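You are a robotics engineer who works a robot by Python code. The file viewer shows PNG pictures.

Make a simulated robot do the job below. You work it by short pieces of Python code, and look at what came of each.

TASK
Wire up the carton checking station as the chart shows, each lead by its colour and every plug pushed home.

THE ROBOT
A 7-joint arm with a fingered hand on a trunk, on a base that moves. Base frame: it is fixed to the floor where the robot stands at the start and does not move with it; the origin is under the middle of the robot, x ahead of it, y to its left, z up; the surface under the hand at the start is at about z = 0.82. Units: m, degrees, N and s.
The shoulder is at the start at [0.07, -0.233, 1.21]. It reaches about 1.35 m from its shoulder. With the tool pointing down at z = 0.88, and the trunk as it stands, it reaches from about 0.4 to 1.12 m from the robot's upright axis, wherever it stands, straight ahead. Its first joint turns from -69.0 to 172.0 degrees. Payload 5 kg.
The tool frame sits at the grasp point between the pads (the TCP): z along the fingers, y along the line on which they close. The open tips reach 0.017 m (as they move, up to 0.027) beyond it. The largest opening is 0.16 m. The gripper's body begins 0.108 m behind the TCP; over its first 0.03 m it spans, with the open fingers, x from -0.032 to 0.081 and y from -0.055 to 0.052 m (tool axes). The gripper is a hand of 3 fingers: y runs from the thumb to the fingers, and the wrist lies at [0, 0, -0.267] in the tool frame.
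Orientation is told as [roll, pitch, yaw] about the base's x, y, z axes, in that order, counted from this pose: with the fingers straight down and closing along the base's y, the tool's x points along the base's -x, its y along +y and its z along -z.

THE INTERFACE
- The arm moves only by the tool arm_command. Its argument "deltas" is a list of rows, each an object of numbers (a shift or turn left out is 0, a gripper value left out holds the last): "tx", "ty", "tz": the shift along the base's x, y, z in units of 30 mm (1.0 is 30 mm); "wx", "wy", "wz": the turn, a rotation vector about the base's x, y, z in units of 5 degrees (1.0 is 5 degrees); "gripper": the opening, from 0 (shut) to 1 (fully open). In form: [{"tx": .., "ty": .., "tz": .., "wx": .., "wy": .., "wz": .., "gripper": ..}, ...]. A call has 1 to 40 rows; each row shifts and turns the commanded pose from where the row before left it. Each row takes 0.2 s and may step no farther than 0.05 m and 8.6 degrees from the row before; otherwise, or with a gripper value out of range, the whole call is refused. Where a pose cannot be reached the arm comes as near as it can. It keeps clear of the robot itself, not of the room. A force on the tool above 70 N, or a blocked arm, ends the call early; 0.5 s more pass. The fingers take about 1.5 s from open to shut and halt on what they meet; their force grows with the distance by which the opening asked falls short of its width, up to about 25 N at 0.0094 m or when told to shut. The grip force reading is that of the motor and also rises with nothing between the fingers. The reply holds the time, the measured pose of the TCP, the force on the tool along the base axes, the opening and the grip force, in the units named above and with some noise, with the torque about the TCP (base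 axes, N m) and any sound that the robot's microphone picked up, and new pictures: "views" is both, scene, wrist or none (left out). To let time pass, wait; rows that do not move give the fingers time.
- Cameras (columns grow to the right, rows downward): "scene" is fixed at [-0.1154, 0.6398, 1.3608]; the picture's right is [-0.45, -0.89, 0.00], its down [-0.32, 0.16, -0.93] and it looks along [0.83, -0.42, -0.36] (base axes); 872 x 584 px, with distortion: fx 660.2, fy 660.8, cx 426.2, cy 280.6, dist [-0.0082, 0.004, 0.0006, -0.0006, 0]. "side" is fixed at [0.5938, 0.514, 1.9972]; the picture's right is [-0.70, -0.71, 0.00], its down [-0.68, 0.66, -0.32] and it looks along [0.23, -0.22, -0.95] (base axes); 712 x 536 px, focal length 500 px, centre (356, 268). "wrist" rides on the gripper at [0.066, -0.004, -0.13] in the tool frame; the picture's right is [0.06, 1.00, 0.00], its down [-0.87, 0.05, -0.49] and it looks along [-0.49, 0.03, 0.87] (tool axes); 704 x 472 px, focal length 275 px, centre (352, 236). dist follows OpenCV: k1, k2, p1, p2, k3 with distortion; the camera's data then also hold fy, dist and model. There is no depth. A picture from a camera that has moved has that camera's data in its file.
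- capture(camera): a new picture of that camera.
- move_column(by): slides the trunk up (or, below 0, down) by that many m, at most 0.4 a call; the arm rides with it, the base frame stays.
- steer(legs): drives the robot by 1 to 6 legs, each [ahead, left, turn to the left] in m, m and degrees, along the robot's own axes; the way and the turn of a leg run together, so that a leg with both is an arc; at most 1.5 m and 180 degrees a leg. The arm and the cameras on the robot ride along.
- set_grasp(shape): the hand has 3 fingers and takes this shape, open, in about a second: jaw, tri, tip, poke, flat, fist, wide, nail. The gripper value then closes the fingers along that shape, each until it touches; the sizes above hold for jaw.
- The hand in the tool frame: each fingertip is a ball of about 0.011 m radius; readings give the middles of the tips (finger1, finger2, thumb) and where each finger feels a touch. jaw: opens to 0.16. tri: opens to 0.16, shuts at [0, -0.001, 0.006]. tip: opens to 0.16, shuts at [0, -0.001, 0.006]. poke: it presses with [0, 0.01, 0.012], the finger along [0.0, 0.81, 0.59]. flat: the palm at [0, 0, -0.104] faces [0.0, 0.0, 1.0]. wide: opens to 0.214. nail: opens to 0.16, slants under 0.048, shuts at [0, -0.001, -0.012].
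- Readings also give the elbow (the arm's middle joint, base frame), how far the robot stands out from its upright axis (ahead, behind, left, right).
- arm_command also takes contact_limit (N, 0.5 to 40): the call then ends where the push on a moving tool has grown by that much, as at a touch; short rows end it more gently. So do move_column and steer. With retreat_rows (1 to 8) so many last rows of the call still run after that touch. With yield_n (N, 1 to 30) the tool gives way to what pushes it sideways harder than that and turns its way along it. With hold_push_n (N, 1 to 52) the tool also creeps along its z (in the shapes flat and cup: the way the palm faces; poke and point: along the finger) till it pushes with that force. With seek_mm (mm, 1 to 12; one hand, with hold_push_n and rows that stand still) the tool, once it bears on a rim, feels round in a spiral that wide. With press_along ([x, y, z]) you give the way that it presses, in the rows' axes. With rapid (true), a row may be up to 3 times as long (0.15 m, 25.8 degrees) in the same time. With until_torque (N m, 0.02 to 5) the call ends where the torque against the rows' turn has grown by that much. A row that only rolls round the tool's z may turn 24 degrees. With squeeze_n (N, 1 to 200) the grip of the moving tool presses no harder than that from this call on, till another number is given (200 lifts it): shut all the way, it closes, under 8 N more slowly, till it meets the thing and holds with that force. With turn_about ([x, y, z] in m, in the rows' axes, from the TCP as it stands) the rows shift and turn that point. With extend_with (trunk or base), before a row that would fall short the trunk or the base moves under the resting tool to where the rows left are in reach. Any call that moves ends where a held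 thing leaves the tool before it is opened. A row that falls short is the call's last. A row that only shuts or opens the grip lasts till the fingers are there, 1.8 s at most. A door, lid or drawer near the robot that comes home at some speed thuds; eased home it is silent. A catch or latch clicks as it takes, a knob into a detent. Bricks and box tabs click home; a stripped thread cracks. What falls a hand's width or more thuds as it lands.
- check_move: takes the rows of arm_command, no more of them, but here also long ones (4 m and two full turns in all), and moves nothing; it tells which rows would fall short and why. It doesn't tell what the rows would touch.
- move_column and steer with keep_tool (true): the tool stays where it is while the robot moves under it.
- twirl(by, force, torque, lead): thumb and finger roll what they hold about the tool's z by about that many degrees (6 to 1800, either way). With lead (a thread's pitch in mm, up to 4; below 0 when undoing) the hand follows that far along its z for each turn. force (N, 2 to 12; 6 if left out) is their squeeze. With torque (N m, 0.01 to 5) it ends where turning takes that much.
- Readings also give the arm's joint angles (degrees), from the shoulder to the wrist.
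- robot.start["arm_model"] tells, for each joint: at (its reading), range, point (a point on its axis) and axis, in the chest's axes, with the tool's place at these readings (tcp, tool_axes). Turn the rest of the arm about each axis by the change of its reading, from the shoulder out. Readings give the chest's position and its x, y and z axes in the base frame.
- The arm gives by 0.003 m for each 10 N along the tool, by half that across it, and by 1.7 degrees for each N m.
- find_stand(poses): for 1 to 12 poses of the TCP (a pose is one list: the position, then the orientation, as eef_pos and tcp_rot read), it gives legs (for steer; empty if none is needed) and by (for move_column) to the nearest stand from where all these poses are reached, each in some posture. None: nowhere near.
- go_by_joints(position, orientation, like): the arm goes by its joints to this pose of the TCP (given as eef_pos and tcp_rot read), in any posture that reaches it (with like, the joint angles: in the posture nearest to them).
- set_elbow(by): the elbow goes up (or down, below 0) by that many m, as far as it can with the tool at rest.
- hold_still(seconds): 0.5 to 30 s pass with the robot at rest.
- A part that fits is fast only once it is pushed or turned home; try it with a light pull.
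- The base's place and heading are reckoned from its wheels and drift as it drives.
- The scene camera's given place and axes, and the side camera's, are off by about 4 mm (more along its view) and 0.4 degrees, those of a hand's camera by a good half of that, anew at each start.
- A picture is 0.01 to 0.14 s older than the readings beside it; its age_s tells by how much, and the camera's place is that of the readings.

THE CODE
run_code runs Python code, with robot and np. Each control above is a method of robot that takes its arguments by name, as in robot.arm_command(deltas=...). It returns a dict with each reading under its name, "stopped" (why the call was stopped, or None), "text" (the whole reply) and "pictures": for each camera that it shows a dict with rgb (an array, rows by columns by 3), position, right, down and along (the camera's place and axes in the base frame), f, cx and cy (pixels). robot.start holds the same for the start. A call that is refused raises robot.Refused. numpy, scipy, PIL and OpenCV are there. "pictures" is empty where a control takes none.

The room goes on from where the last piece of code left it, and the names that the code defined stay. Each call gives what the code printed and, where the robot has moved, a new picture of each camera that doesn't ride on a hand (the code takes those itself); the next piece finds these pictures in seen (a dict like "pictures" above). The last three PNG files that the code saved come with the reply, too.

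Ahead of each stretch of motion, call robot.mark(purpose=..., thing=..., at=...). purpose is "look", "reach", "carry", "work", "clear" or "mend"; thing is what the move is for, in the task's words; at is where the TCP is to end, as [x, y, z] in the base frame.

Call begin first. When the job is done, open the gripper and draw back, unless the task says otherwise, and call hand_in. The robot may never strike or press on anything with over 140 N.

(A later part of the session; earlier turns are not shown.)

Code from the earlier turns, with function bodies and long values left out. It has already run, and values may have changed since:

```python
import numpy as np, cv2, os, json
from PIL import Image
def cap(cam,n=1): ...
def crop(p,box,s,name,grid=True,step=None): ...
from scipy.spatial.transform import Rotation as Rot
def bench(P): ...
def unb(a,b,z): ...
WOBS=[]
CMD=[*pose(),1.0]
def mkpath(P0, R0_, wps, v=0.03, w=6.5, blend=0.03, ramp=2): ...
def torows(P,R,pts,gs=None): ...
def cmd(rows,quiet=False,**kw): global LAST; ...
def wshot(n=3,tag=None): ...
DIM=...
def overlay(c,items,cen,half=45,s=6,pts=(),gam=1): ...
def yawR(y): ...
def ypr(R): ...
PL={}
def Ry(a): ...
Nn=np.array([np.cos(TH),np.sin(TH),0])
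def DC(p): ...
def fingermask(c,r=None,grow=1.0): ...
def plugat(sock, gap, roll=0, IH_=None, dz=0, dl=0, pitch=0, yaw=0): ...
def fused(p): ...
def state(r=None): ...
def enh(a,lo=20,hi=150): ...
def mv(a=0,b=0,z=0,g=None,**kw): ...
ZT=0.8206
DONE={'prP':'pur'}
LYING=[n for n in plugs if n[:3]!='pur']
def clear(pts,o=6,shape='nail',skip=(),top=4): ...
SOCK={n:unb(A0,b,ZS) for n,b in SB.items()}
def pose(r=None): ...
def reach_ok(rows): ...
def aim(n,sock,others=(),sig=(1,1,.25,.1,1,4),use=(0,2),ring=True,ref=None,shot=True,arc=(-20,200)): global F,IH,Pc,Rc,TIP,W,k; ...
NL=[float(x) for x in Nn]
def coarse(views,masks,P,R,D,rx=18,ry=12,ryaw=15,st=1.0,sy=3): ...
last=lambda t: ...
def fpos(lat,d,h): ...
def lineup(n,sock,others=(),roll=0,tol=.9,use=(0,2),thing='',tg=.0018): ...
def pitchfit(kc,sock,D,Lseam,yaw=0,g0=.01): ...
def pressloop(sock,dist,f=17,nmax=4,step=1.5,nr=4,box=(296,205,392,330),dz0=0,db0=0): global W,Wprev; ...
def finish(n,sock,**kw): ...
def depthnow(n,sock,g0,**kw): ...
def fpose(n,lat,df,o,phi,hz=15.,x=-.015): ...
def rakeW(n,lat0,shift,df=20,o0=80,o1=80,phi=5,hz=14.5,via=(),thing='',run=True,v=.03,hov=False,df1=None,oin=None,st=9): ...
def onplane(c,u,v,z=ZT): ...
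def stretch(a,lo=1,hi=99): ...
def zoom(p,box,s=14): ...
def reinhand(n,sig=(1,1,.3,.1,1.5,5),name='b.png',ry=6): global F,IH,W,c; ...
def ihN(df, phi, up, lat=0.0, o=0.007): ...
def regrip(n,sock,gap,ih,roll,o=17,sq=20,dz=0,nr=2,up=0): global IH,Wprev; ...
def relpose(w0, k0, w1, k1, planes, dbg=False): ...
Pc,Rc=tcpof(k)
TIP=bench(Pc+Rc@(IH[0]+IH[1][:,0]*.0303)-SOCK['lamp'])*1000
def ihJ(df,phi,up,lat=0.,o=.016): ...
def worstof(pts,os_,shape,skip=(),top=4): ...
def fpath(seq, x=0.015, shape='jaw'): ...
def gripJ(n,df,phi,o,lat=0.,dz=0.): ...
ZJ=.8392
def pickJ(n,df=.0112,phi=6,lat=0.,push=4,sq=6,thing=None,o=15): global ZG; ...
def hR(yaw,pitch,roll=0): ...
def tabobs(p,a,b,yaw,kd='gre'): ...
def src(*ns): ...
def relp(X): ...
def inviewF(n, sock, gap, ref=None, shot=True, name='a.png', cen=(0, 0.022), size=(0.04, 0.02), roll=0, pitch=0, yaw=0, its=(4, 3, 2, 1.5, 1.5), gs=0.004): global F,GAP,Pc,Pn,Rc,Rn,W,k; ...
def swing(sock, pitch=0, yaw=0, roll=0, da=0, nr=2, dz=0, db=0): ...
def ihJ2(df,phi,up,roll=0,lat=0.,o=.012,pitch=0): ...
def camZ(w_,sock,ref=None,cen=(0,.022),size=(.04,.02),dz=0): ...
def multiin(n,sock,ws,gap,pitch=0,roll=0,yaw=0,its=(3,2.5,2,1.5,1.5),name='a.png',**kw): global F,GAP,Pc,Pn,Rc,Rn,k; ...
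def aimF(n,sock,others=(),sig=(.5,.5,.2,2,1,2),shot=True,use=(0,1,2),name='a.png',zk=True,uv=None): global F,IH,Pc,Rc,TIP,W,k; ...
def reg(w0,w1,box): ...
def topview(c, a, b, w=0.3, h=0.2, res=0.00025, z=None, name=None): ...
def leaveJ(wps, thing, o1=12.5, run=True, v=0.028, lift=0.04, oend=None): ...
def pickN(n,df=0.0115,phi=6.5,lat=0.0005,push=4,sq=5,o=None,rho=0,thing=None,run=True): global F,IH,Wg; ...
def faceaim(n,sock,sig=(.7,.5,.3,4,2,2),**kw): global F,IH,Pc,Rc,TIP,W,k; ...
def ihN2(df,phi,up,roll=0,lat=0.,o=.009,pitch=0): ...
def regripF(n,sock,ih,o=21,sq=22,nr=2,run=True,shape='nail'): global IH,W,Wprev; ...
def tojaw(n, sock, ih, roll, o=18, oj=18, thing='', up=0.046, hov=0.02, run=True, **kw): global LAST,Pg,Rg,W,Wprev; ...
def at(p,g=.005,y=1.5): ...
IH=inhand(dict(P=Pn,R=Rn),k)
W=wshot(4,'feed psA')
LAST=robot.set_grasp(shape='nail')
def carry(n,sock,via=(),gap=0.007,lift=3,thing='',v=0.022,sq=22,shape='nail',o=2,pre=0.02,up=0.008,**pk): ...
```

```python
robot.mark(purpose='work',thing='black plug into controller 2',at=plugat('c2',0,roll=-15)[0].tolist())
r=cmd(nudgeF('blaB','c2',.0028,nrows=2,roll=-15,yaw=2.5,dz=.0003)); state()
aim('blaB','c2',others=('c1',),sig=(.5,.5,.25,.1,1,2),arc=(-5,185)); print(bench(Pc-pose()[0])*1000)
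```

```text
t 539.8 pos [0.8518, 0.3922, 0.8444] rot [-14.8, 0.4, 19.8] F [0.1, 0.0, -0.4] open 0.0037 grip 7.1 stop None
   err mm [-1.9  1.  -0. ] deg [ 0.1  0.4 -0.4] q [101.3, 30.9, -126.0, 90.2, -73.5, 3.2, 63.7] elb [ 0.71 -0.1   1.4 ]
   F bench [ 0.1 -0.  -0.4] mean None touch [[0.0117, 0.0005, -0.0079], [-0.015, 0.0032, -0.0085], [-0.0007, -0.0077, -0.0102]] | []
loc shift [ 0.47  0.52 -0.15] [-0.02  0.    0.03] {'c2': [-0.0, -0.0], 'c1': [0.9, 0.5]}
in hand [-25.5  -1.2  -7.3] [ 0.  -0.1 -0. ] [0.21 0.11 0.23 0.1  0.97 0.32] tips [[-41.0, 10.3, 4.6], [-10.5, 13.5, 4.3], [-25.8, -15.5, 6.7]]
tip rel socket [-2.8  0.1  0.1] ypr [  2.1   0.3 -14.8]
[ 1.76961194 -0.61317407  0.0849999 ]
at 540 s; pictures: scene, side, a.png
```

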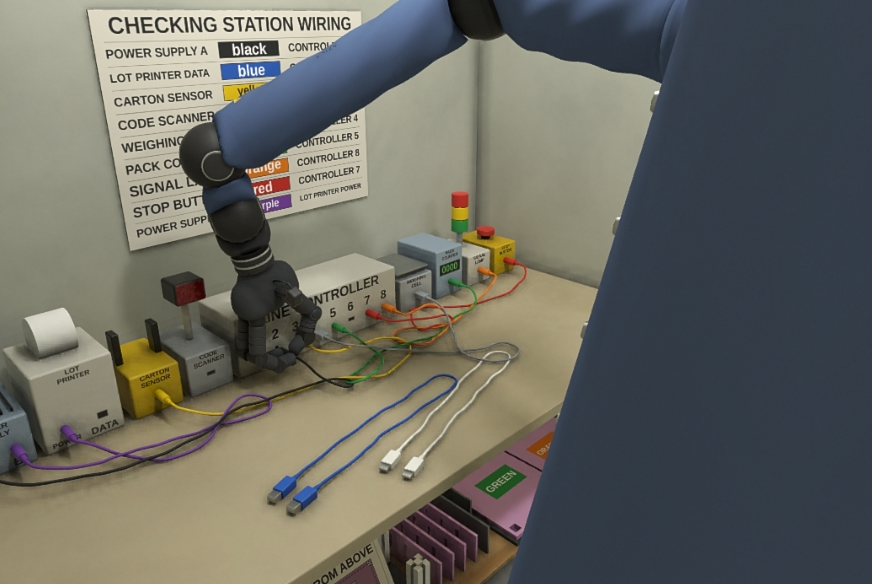

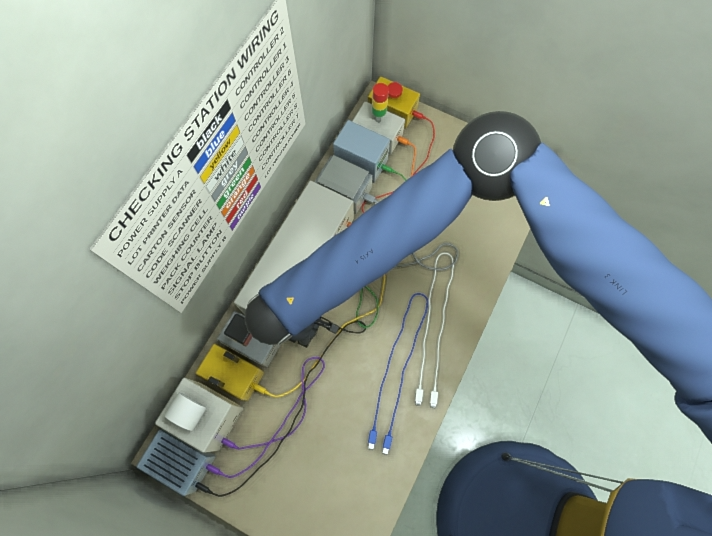

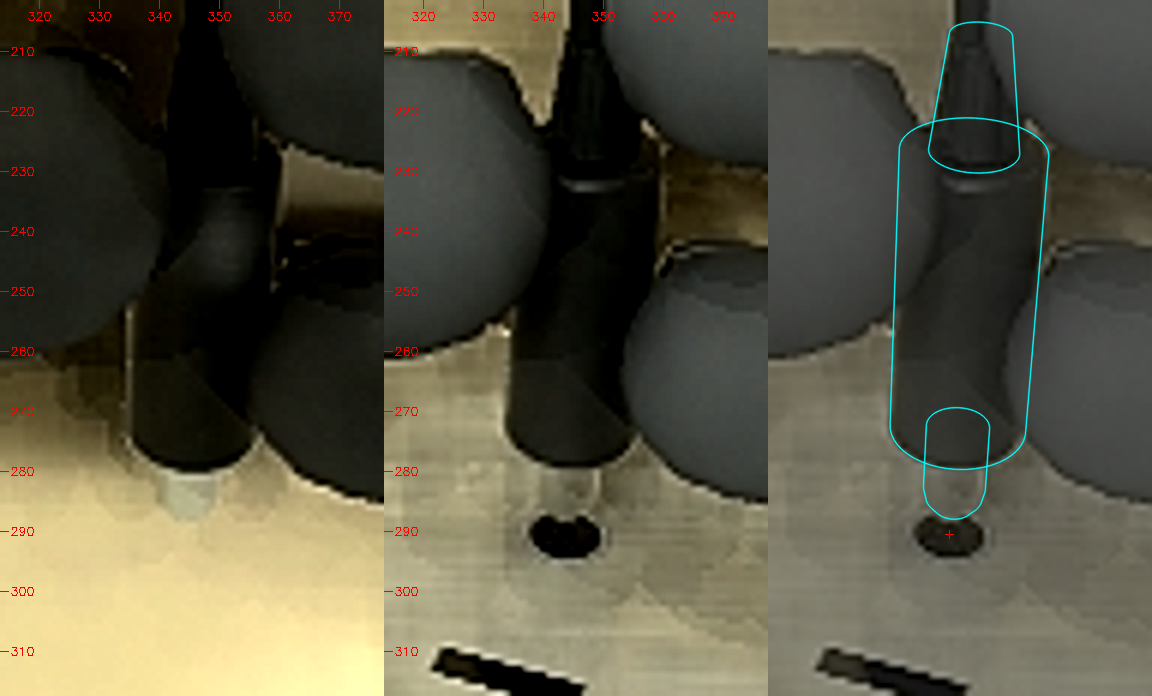

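```python
Ps=pose()[0]; CMD[0],CMD[1]=pose(); Wprev=W
r=cmd([mv(1.2,0,.1)]+[mv(1.1)]*4,contact_limit=2.5); state(); d=bench(pose()[0]-Ps)*1000; print('moved',d.round(1),'depth',round(d[0]+TIP[0],1),bench(np.array(r['ft_torque'])).round(2))
W=wshot(4,'feed c2'); Image.fromarray(np.hstack([enh(crop(p,(320,195,380,305),9,None),10,110) for p in(Wprev,W)])).save('b.png')
multiin('blaB','c2',[W],.0095-max(0,d[0]+TIP[0])/1000,roll=-15,yaw=2,its=(2.5,2,1.5,1.5),cen=(0,.022),size=(.03,.022))
```

```text
t 541.5 pos [0.8558, 0.3943, 0.8445] rot [-14.7, 0.4, 19.8] F [-0.2, 0.3, 1.4] open 0.0035 grip 6.8 stop stopped in row 5: the force on the tool changed by as much as was asked; the commanded pose now lies on the row's line, as far along as the tool got
   err mm [-1.1  0.8  0. ] deg [ 0.1  0.  -0. ] q [101.2, 30.8, -125.9, 89.7, -73.5, 3.2, 63.3] elb [ 0.71 -0.1   1.4 ]
   F bench [-0.1  0.3  1.4] mean None touch [[0.01, 0.001, -0.0036], [-0.0155, 0.0046, -0.0089], [-0.001, -0.006, -0.0084]] | []
moved [4.5 0.8 0.1] depth 1.6 [-0.02 -0.03  0.  ]
gap 8.5(0.6) yaw 1.9(0.7) pitch -1.7(2.9) roll -14.9(2.0) off 0.2 -0.1 cam-arm [[0.2, -1.0, 0.0]]
   balls [[-41.9, 9.9, 6.5], [-11.4, 13.5, 5.3], [-26.6, -14.1, 7.9]] touch [[-36.5, 1.9, -1.9], [-10.9, 5.8, 2.6], [-25.3, -5.0, 2.5]]
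at 542 s; pictures: scene, side, b.png, a.png
```

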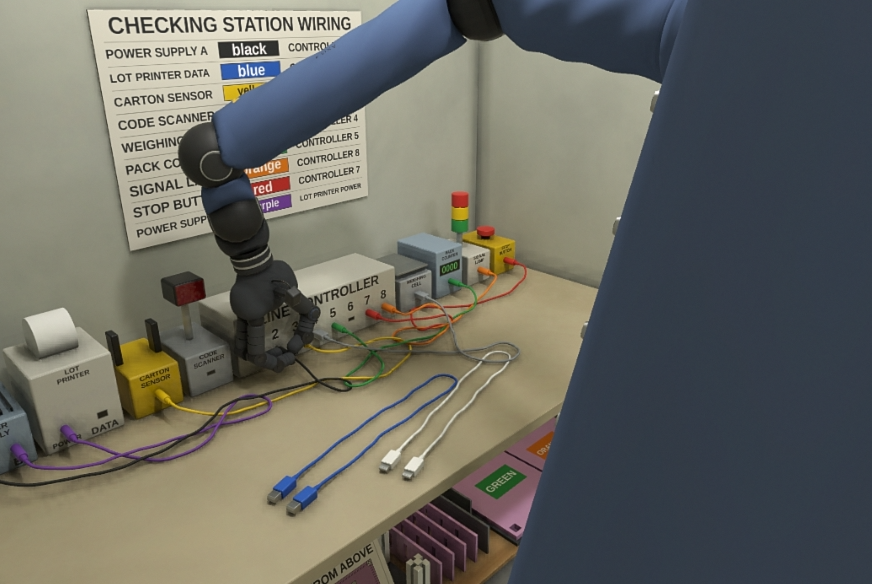

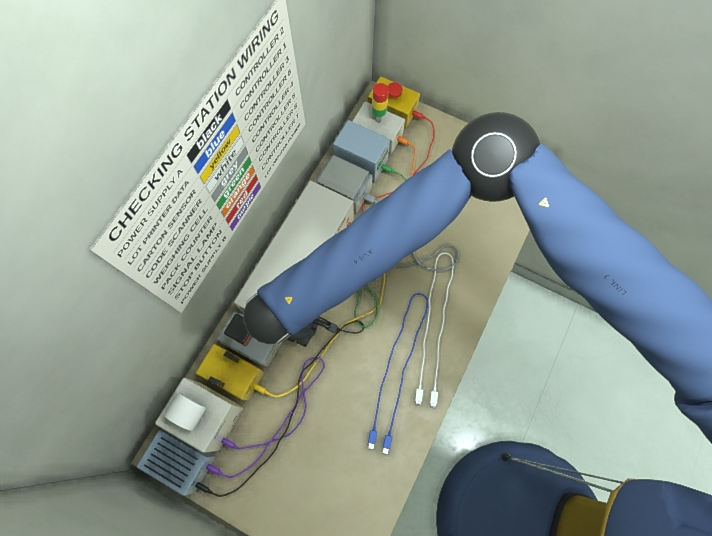

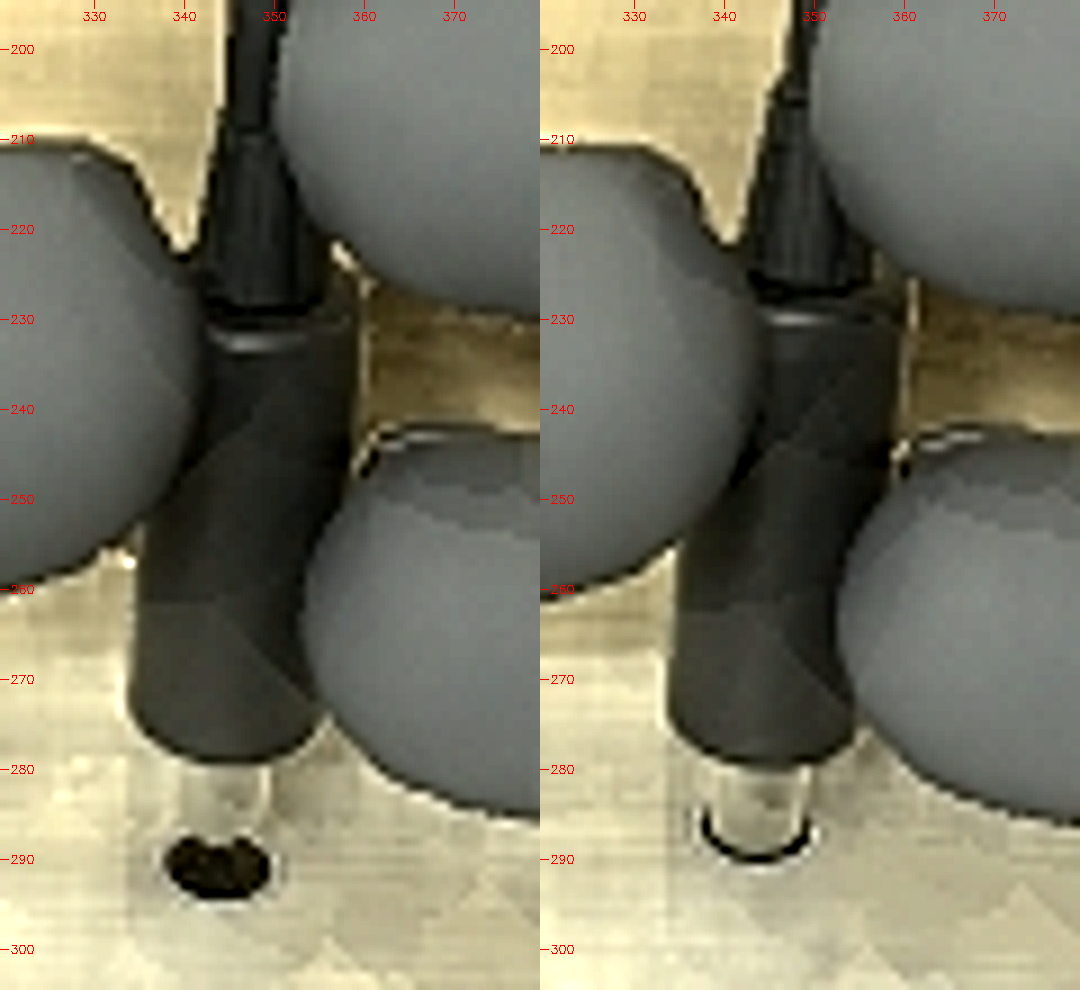

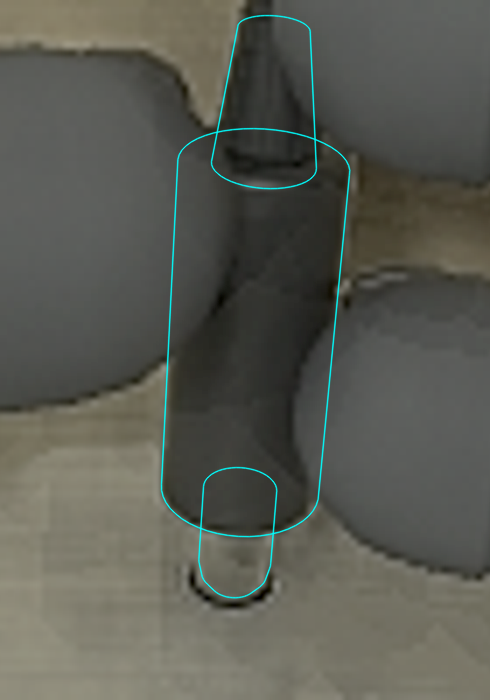

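```python
rr,pts=swing('c2',pitch=2.2,yaw=.5,da=.5,nr=1); print(clear([(pts[-1][0]+Nn*.0035,pts[-1][1])],o=2))
CMD[0],CMD[1]=pose(); Wprev=W; Ps=pose()[0]
r=cmd(rr+[{}],squeeze_n=16); state()
r=cmd([mv(1.2),mv(1.3),mv(1.3),mv(.6),{},{}],hold_push_n=9,press_along=NL); state(); print('moved',(bench(pose()[0]-Ps)*1000).round(1),bench(np.array(r['ft_torque'])).round(2))
W=wshot(4,'in c2'); multiin('blaB','c2',[W],.0055,roll=-15,pitch=-3,yaw=2,its=(2.5,2,1.5,1.5),cen=(0,.022),size=(.03,.022))
Image.fromarray(np.hstack([enh(crop(p,(320,195,380,305),9,None),10,110) for p in(Wprev,W)])).save('b.png')
```

```text
{'ctl': (2.2, 'f2.2.67'), '@c3': (7.0, 'th.0.83'), 'scan': (8.2, 'f2.2.00'), 'table': (22.2, 'f2.0.00')}
t 542.4 pos [0.8555, 0.3929, 0.8451] rot [-14.5, 2.5, 20.3] F [-0.5, -0.9, 0.8] open 0.0017 grip 16.0 stop None
   err mm [-1.  -0.9 -0.7] deg [ 0.1 -0.  -0. ] q [101.1, 30.2, -125.8, 88.1, -74.3, 5.6, 61.2] elb [ 0.71 -0.09  1.4 ]
   F bench [-0.8 -0.7  0.8] mean None touch [[0.01, 0.002, -0.0032], [-0.0139, 0.0046, -0.0082], [-0.002, -0.006, -0.0057]] | []
t 543.8 pos [0.8582, 0.3961, 0.8451] rot [-14.6, 2.6, 20.4] F [-7.2, -4.3, 0.6] open 0.0016 grip 15.9 stop None
   err mm [-1.8  1.3 -0.7] deg [0.  0.  0.1] q [100.8, 29.9, -125.8, 87.2, -74.4, 5.8, 60.7] elb [ 0.71 -0.09  1.4 ]
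   F bench [-8.2 -1.9  0.6] mean [-9.0, -3.54, 0.54] touch [[0.0108, 0.0022, -0.0032], [-0.0146, 0.0039, -0.0088], [-0.0016, -0.0053, -0.0061]] | []
moved [2.8 1.  0.6] [-0.   -0.1  -0.02]
gap 5.1(0.5) yaw 2.2(0.8) pitch -2.3(3.3) roll -15.0(2.0) off 0.2 -0.1 cam-arm [[0.9, -1.8, 0.0]]
   balls [[-41.2, 9.3, 7.8], [-11.3, 12.1, 6.6], [-25.1, -12.9, 8.7]] touch [[-37.1, 2.8, -0.9], [-11.4, 5.2, 2.7], [-24.3, -4.3, 0.9]]
at 544 s; pictures: scene, side, a.png, b.png
```

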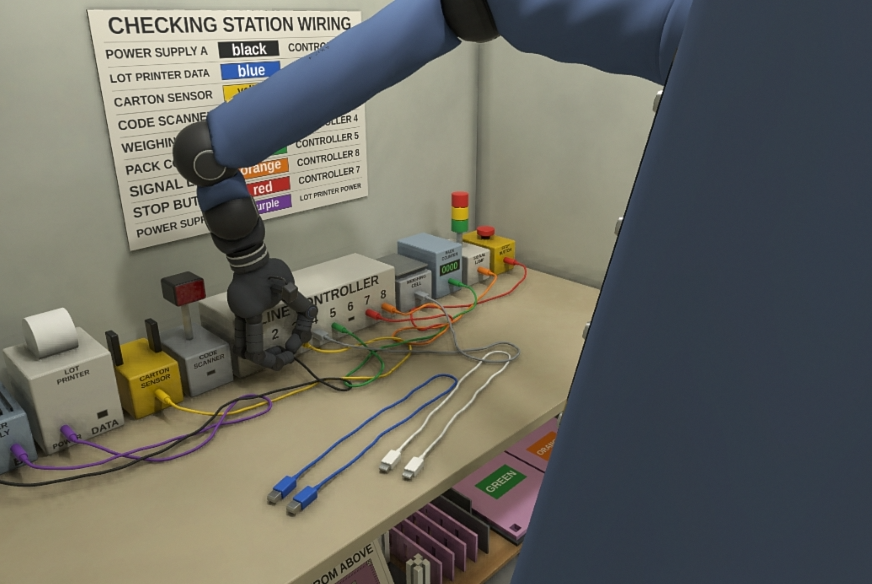

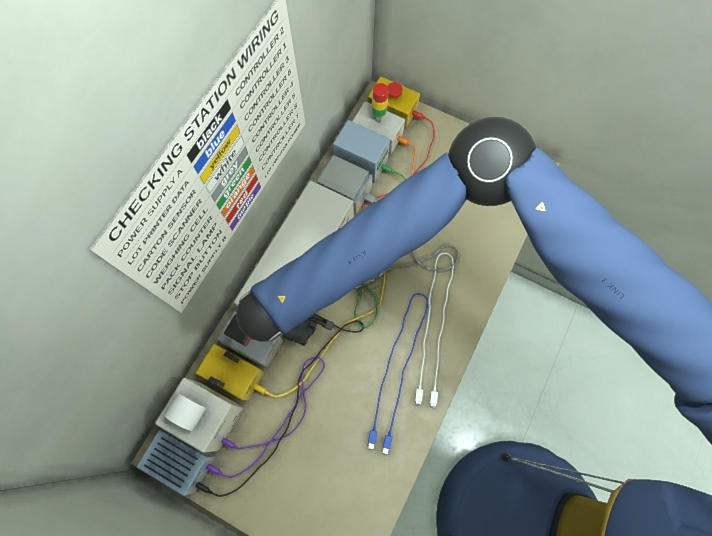

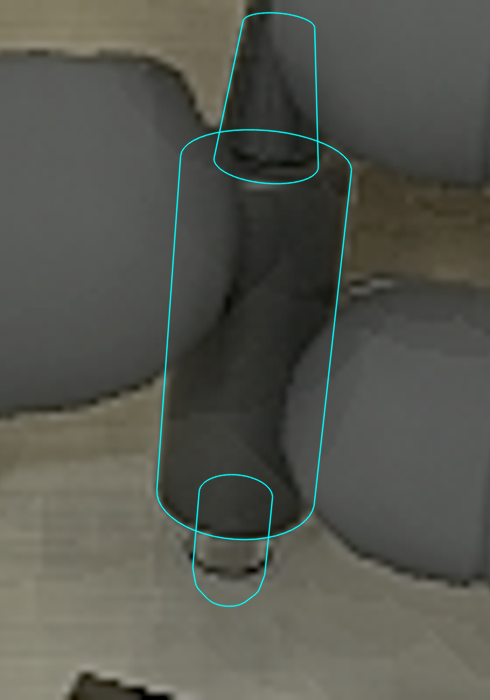

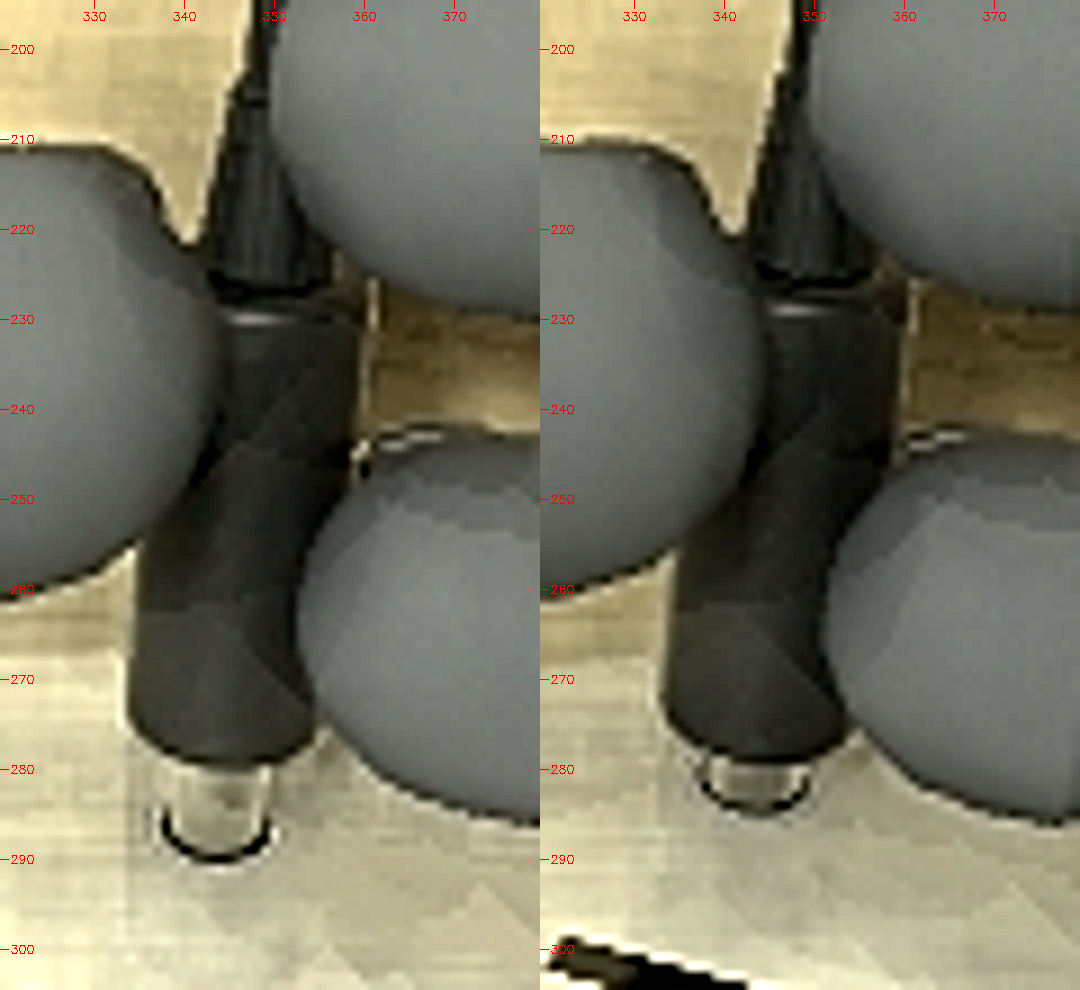

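```python
def regripF(n,sock,ih,o=21,sq=22,nr=2,run=True,shape='nail',pitch=0,yaw=0,close=True,oc=9,**kw):
    global Wprev,W,IH
    Fv=np.array(LAST['wrist_force'],float); cF=.00024*Fv*(np.abs(Fv)>1.5); Rq=yawR(yaw)@Ry(pitch)
    R1=Rq@ih[1].T; P1=SOCK[sock]-Rq[:,0]*GAP-R1@ih[0]; w_=Rot.from_matrix(R1@Rc.T).as_rotvec()
    print('shift',(bench(P1-Pc)*1000).round(1),np.degrees(w_).round(1),'open',clear([(P1,R1)],o=o,shape=shape,top=3),'home',clear([plugat(sock,0,IH_=ih)],o=oc,shape=shape))
    if not run: return
    pts=[(Pc,Rc),(Pc,Rc)]+[(Pc+(P1-Pc)*f,Rot.from_rotvec(w_*f).as_matrix()@Rc) for f in np.arange(1,nr+1)/nr]
    rows=torows(Pc-cF,Rc,pts); rows[1]['gripper']=o/160; rows.insert(2,{}); CMD[0],CMD[1]=pose(); Wprev=W
    r=cmd(rows+([{},dict(gripper=0),{},{}] if close else []),squeeze_n=sq); state(); IH=ih
    W=wshot(4,'in '+sock); multiin(n,sock,[W],GAP,pitch=pitch,yaw=yaw,its=(2.5,2,1.5,1.5),**kw)
ih2=ihN2(.0125,6.5,.0003,roll=-18,o=.005)
regripF('blaB','c2',ih2,o=16,pitch=-4.5,yaw=1,oc=4,run=False)
regripF('blaB','c2',ih2,o=16,sq=20,pitch=-4.5,yaw=1,oc=4,roll=-18,cen=(0,.022),size=(.03,.022))
```

```text
shift [ 1.2 -4.1 -3. ] [-1.5 -6.1  4.5] open {'@c3': (1.9, 'th.0.50'), 'ctl': (7.9, 'f2.0.00'), 'scan': (15.2, 'f2.2.00')} home {'ctl': (1.9, 'f2.2.83'), '@c3': (5.7, 'th.0.67'), 'scan': (8.3, 'f2.2.00'), 'table': (19.6, 'f2.1.00')}
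shift [ 1.2 -4.1 -3. ] [-1.5 -6.1  4.5] open {'@c3': (1.9, 'th.0.50'), 'ctl': (7.9, 'f2.0.00'), 'scan': (15.2, 'f2.2.00')} home {'ctl': (1.9, 'f2.2.83'), '@c3': (5.7, 'th.0.67'), 'scan': (8.3, 'f2.2.00'), 'table': (19.6, 'f2.1.00')}
t 547.3 pos [0.8604, 0.3914, 0.843] rot [-18.4, -2.7, 25.0] F [-1.6, 0.6, -0.2] open 0.0046 grip 19.9 stop None
   err mm [ 1.5 -0.6  0.9] deg [ 0.1 -0.3  0.1] q [101.7, 29.9, -127.3, 91.9, -73.4, -2.3, 62.0] elb [ 0.71 -0.09  1.4 ]
   F bench [-1.3  1.1 -0.2] mean [-1.1, 0.27, -0.03] touch [[0.013, 0.0035, -0.0098], [-0.0144, 0.006, -0.0104], [-0.0002, -0.0046, -0.011]] | []
gap 5.1(0.6) yaw 4.7(0.8) pitch -1.5(3.2) roll -18.0(2.0) off 0.0 -0.0 cam-arm [[2.4, -1.2, 0.0]]
   balls [[-40.7, 10.8, 3.7], [-10.5, 14.0, 4.4], [-24.7, -13.3, 5.5]] touch [[-38.3, 2.3, 1.0], [-11.0, 5.7, 2.5], [-24.8, -5.4, 2.7]]
at 547 s; pictures: scene, side, a.png
```

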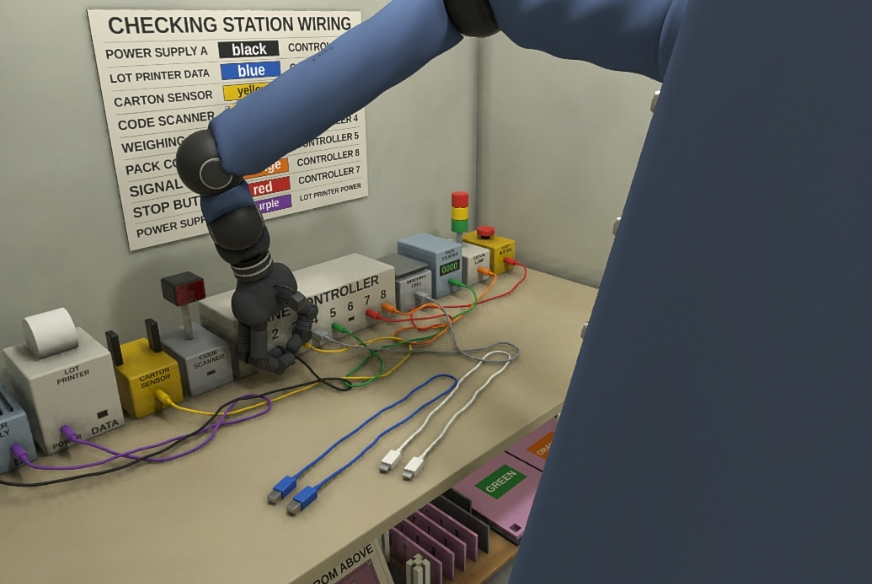

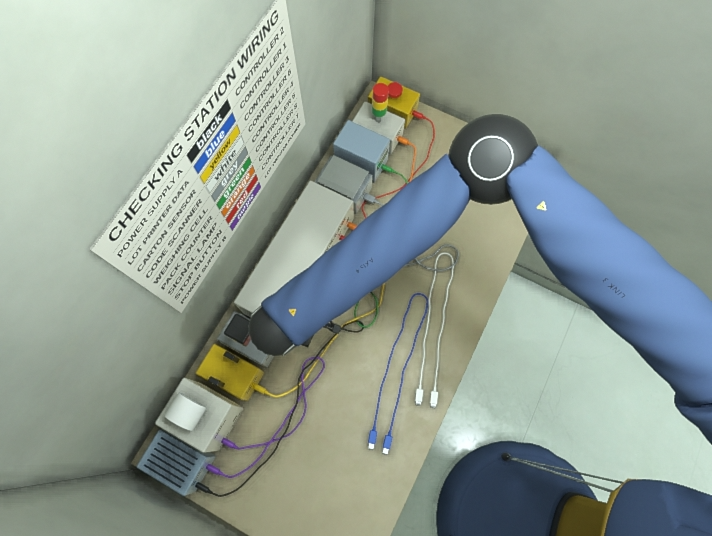

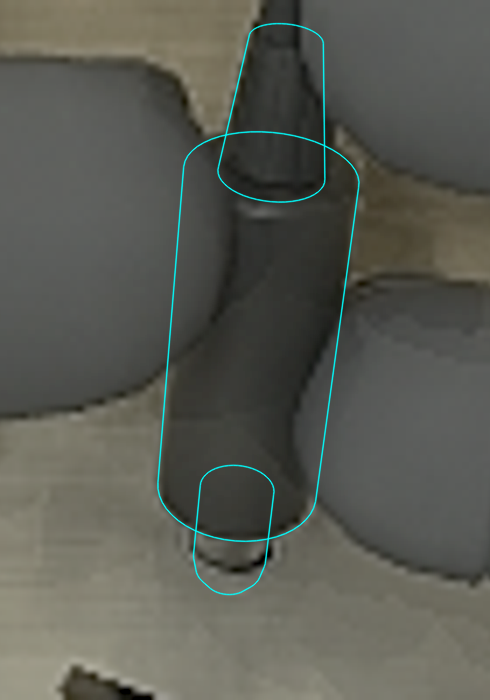

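```python
print(LAST['fingertips'])
rr,pts=swing('c2',pitch=1,yaw=-3,da=0,nr=1); print(bench(pts[-1][0]-Pc)*1000,clear([(pts[-1][0]+Nn*.0055,pts[-1][1])],o=4))
CMD[0],CMD[1]=pose(); r=cmd(rr,squeeze_n=22); state()
snap=pressloop('c2',5.2,f=17,nmax=2,nr=4,box=(310,200,390,315))
print(bench(np.array(LAST['ft_torque'])).round(2))
try: multiin('blaB','c2',[W],.0005 if snap else .003,roll=-18,yaw=1,its=(2.5,2,1.5,1.5),name='b.png',cen=(0,.022),size=(.03,.022))
except Exception as e: print(e)
```

```text
[[0.015, 0.0121, -0.0126], [-0.0153, 0.0142, -0.0123], [-0.0002, -0.0126, -0.0137]]
[-0.40682122  1.54936933  0.51280128] {'ctl': (0.1, 'f2.0.00'), '@c3': (5.4, 'th.0.67'), 'scan': (6.3, 'f2.2.00'), 'table': (18.3, 'f1.1.00')}
t 547.9 pos [0.8583, 0.3917, 0.8433] rot [-18.3, -1.6, 21.9] F [-1.2, 0.1, -0.3] open 0.0044 grip 21.7 stop None
   err mm [-1.5 -0.6 -0.2] deg [-0.1  0.1 -0.1] q [101.2, 29.4, -126.7, 90.3, -74.6, -0.2, 63.7] elb [ 0.71 -0.09  1.4 ]
   F bench [-1.1  0.5 -0.3] mean None touch [[0.0131, 0.0045, -0.0101], [-0.0152, 0.0068, -0.0108], [-0.0002, -0.0054, -0.0106]] | []
0 moved [ 7.  -0.   0.1] F [-11.5   0.4   0.8] 0.0044 21.8 None SNAP
  bottom F [-19.2   1.8   2.4]
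   F bench [-19.2   1.8   2.4] mean [-15.91, -3.63, 2.49] touch [[0.0138, 0.0044, -0.0101], [-0.0151, 0.0058, -0.0102], [-0.0002, -0.0055, -0.011]] | []
[-0.01 -0.19  0.07]
gap 0.0(0.4) yaw 1.8(0.9) pitch 0.2(3.7) roll -17.9(2.0) off 0.0 -0.0 cam-arm [[2.5, -0.6, 0.0]]
   balls [[-39.6, 10.7, 2.9], [-9.7, 12.9, 3.5], [-23.6, -13.4, 4.9]] touch [[-38.0, 3.1, 0.5], [-9.2, 5.4, 1.8], [-23.7, -6.3, 2.1]]
at 550 s; pictures: scene, side, a.png, b.png
```

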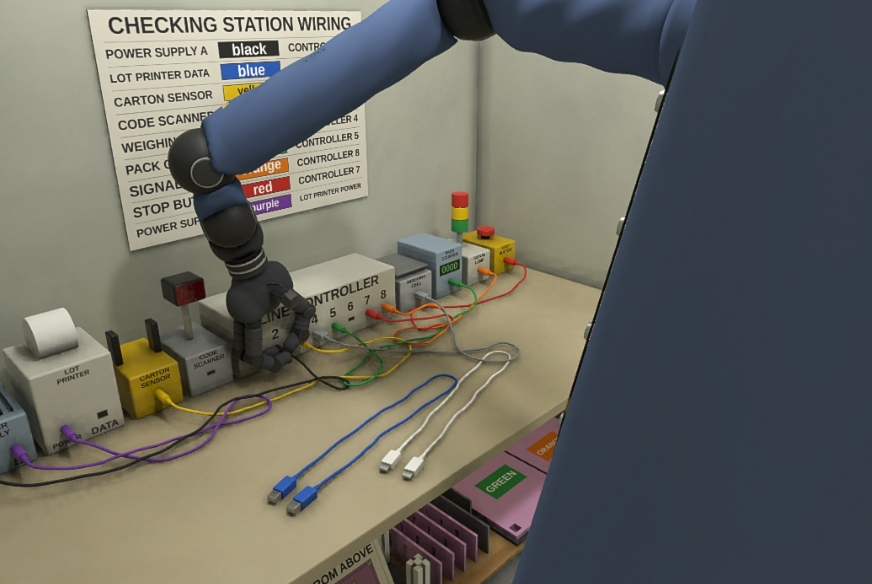

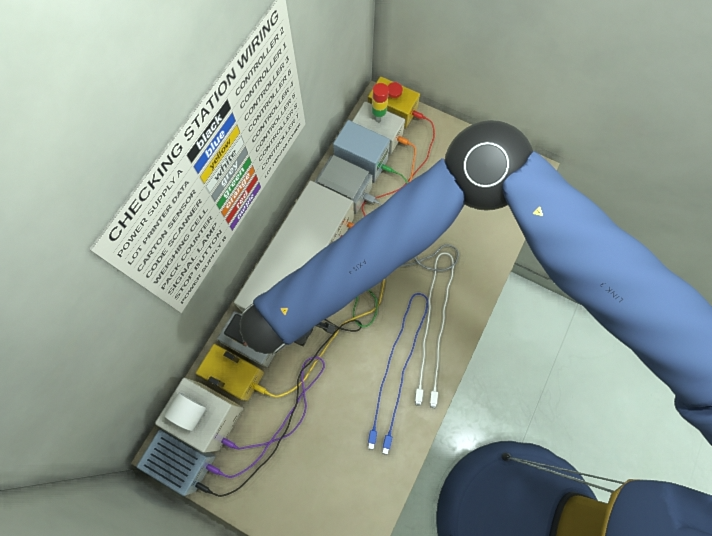

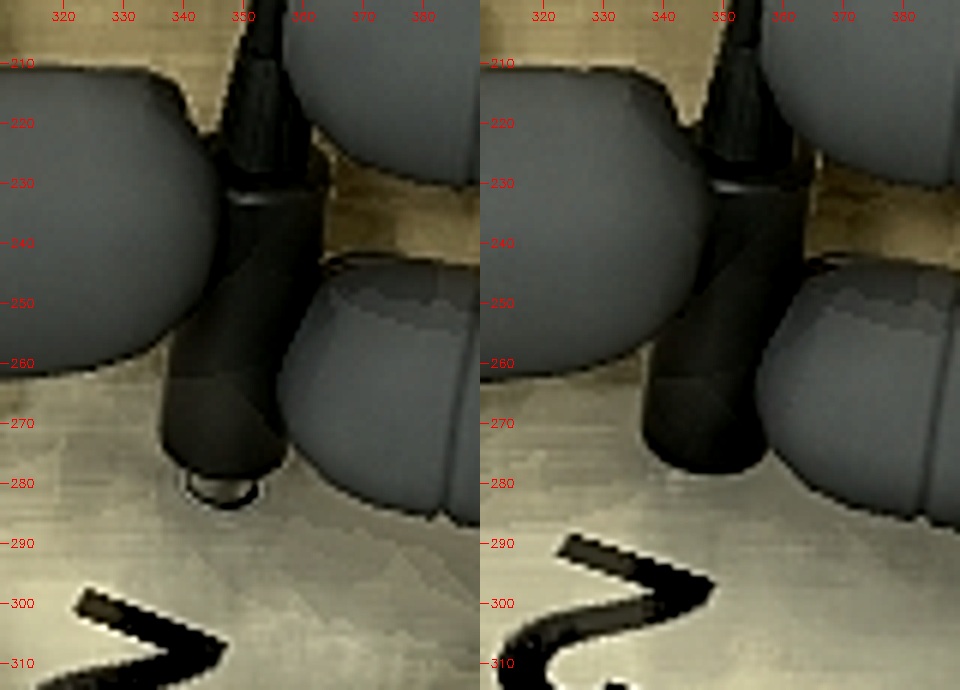

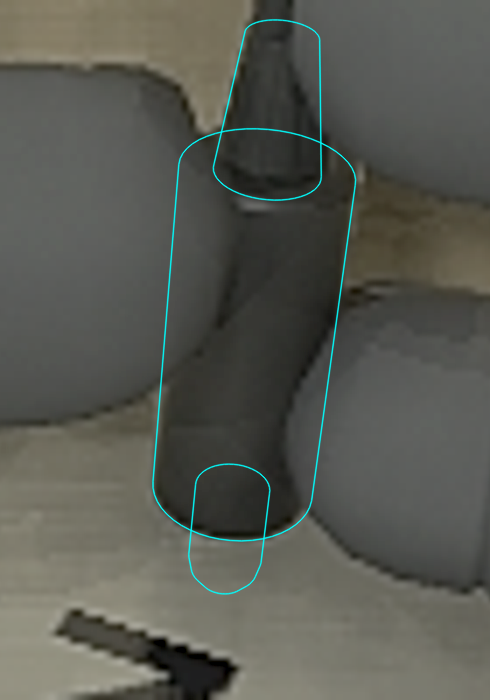

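```python
DONE['c2']='bla'
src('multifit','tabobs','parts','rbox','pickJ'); print(DIM['blu'],ZJ)
print([(i,w_['tag']) for i,w_ in enumerate(WOBS)][-26:])
ims=[]
for i,w_ in list(enumerate(WOBS))[-26:]:
    if w_['tag'] in('blaA','blaB','grip blaB','grip blaA'):
        c_=fused(w_); ims.append(overlay(c_,[],unb(.665,.29,ZT+.007),36,5,gam=.8))
print(len(ims)); Image.fromarray(np.vstack([np.hstack(ims[:4]),np.hstack((ims[4:]+[ims[0]*0]*4)[:4])])).save('a.png')
```

```text
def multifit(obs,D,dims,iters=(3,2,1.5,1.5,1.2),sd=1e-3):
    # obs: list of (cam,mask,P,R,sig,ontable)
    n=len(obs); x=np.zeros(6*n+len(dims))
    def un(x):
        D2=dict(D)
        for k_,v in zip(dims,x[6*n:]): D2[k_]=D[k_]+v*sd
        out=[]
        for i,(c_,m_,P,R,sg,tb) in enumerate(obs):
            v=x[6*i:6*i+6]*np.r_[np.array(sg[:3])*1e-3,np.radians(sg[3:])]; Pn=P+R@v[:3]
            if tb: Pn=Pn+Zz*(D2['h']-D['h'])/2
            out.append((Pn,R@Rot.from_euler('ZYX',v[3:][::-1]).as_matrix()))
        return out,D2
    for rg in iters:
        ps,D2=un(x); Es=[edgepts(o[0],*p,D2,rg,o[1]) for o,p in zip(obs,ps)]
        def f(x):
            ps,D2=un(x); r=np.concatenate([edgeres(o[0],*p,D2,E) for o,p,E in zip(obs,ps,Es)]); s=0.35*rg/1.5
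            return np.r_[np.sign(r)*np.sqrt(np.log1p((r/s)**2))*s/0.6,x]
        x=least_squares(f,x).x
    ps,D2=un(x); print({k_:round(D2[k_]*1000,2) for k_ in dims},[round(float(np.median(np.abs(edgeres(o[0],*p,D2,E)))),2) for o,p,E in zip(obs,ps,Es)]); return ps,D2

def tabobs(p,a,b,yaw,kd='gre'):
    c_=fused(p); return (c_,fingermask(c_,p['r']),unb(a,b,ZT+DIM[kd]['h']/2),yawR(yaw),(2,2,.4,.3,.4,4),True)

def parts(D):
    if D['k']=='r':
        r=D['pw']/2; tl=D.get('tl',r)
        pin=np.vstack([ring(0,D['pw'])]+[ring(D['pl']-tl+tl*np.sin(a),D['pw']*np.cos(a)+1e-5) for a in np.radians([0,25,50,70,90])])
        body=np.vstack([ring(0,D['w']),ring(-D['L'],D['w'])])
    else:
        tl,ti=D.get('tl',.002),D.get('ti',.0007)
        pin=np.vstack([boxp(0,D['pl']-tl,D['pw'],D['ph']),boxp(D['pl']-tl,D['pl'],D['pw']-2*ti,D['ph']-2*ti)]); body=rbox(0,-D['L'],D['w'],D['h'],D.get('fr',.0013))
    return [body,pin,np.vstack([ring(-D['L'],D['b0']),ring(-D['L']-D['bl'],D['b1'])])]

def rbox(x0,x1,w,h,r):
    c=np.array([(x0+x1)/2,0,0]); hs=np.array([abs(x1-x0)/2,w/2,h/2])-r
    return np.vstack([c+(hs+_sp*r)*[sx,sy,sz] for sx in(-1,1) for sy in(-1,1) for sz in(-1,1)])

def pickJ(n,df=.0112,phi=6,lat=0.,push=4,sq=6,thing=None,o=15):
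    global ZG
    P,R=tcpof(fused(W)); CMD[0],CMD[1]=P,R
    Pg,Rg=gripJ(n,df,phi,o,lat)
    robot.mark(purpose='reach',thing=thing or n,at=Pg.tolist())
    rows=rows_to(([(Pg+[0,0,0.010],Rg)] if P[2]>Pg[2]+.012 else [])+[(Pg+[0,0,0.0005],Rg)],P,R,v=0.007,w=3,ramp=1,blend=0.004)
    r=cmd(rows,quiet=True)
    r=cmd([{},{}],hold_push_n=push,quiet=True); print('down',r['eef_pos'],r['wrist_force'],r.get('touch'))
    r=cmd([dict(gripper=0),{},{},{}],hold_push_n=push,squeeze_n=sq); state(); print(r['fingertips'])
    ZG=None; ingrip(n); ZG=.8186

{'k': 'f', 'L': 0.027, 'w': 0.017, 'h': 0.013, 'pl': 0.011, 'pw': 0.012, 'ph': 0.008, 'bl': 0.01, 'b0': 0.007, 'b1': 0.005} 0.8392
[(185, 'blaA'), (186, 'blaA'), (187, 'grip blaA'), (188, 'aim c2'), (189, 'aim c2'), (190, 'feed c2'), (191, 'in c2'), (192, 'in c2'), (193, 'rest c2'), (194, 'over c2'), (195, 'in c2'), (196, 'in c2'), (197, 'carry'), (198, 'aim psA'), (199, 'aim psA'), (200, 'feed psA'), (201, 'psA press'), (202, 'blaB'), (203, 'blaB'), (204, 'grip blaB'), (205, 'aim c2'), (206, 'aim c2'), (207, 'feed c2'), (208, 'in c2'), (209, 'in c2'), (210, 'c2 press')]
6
at 550 s; pictures: a.png
```

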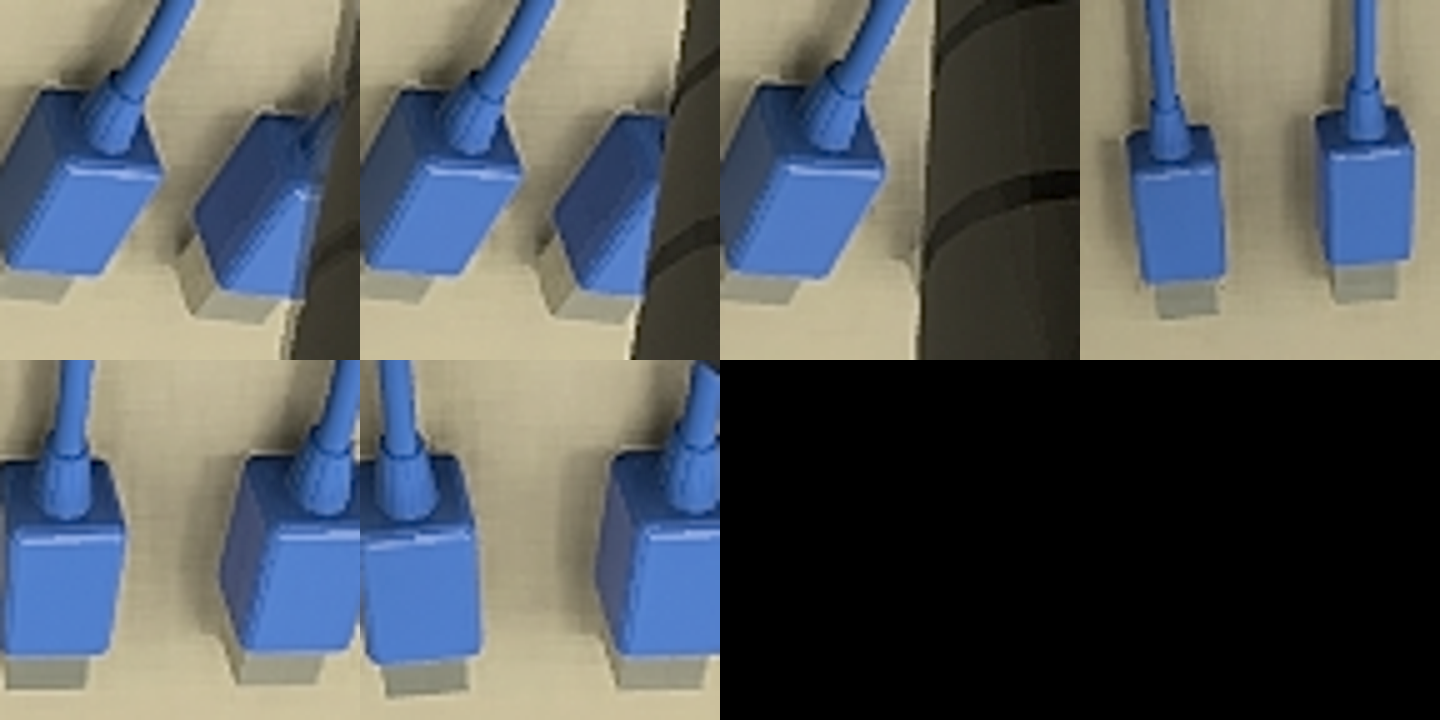

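```python
D=dict(DIM['blu'],fr=.0017,tl=.002,ti=.0005,L=.028,h=.0145,w=.016)
DIM['blu']=D; obs=[]
for i,nm in((185,'bluA'),(186,'bluA'),(186,'bluB'),(202,'bluA'),(202,'bluB'),(203,'bluA'),(203,'bluB'),(204,'bluA'),(204,'bluB')):
    w_=WOBS[i]; c_=fused(w_); m=fingermask(c_,w_['r']); P,R=PL[nm]; P=np.r_[P[:2],ZT+D['h']/2]
    P,R=coarse([c_],[m],P,yawR(ypr(R)[0]),D,rx=9,ry=7,ryaw=12,st=1,sy=3); obs.append((c_,m,P,R,(2,2,.4,.3,.4,4),True))
ps,D2=multifit(obs,D,('L','w','h','pl','pw','ph','fr','bl'),sd=1.5e-3)
for (P,R),o in zip(ps,obs): print(bench(P).round(4),ypr(R).round(1))
ims=[overlay(o[0],[(*p,D2)],p[0]-p[1][:,0]*.013,28,8,gam=.8) for p,o in zip(ps,obs)]
Image.fromarray(np.vstack([np.hstack(ims[:3]),np.hstack(ims[3:6]),np.hstack(ims[6:9])])).save('a.png')
```

```text
{'L': np.float64(27.54), 'w': np.float64(15.75), 'h': np.float64(12.95), 'pl': np.float64(12.25), 'pw': np.float64(11.85), 'ph': np.float64(7.74), 'fr': np.float64(1.91), 'bl': np.float64(9.86)} [0.11, 0.12, 0.13, 0.16, 0.15, 0.11, 0.09, 0.15, 0.12]
[0.6769 0.3105 0.8271] [102.8  -0.   -0. ]
[0.6769 0.3105 0.8271] [102.7  -0.   -0. ]
[0.6442 0.3028 0.8272] [ 1.016e+02 -1.000e-01  0.000e+00]
[0.6766 0.3104 0.8271] [1.031e+02 1.000e-01 0.000e+00]
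[0.6437 0.3028 0.827 ] [1.021e+02 1.000e-01 0.000e+00]
[0.678  0.3106 0.827 ] [ 1.032e+02  1.000e-01 -0.000e+00]
[0.6454 0.3028 0.827 ] [ 1.02e+02  1.00e-01 -0.00e+00]
[0.6766 0.3099 0.8273] [ 1.072e+02 -1.000e-01 -0.000e+00]
[0.6436 0.3039 0.8272] [102.  -0.   0.]
at 550 s; pictures: a.png
```

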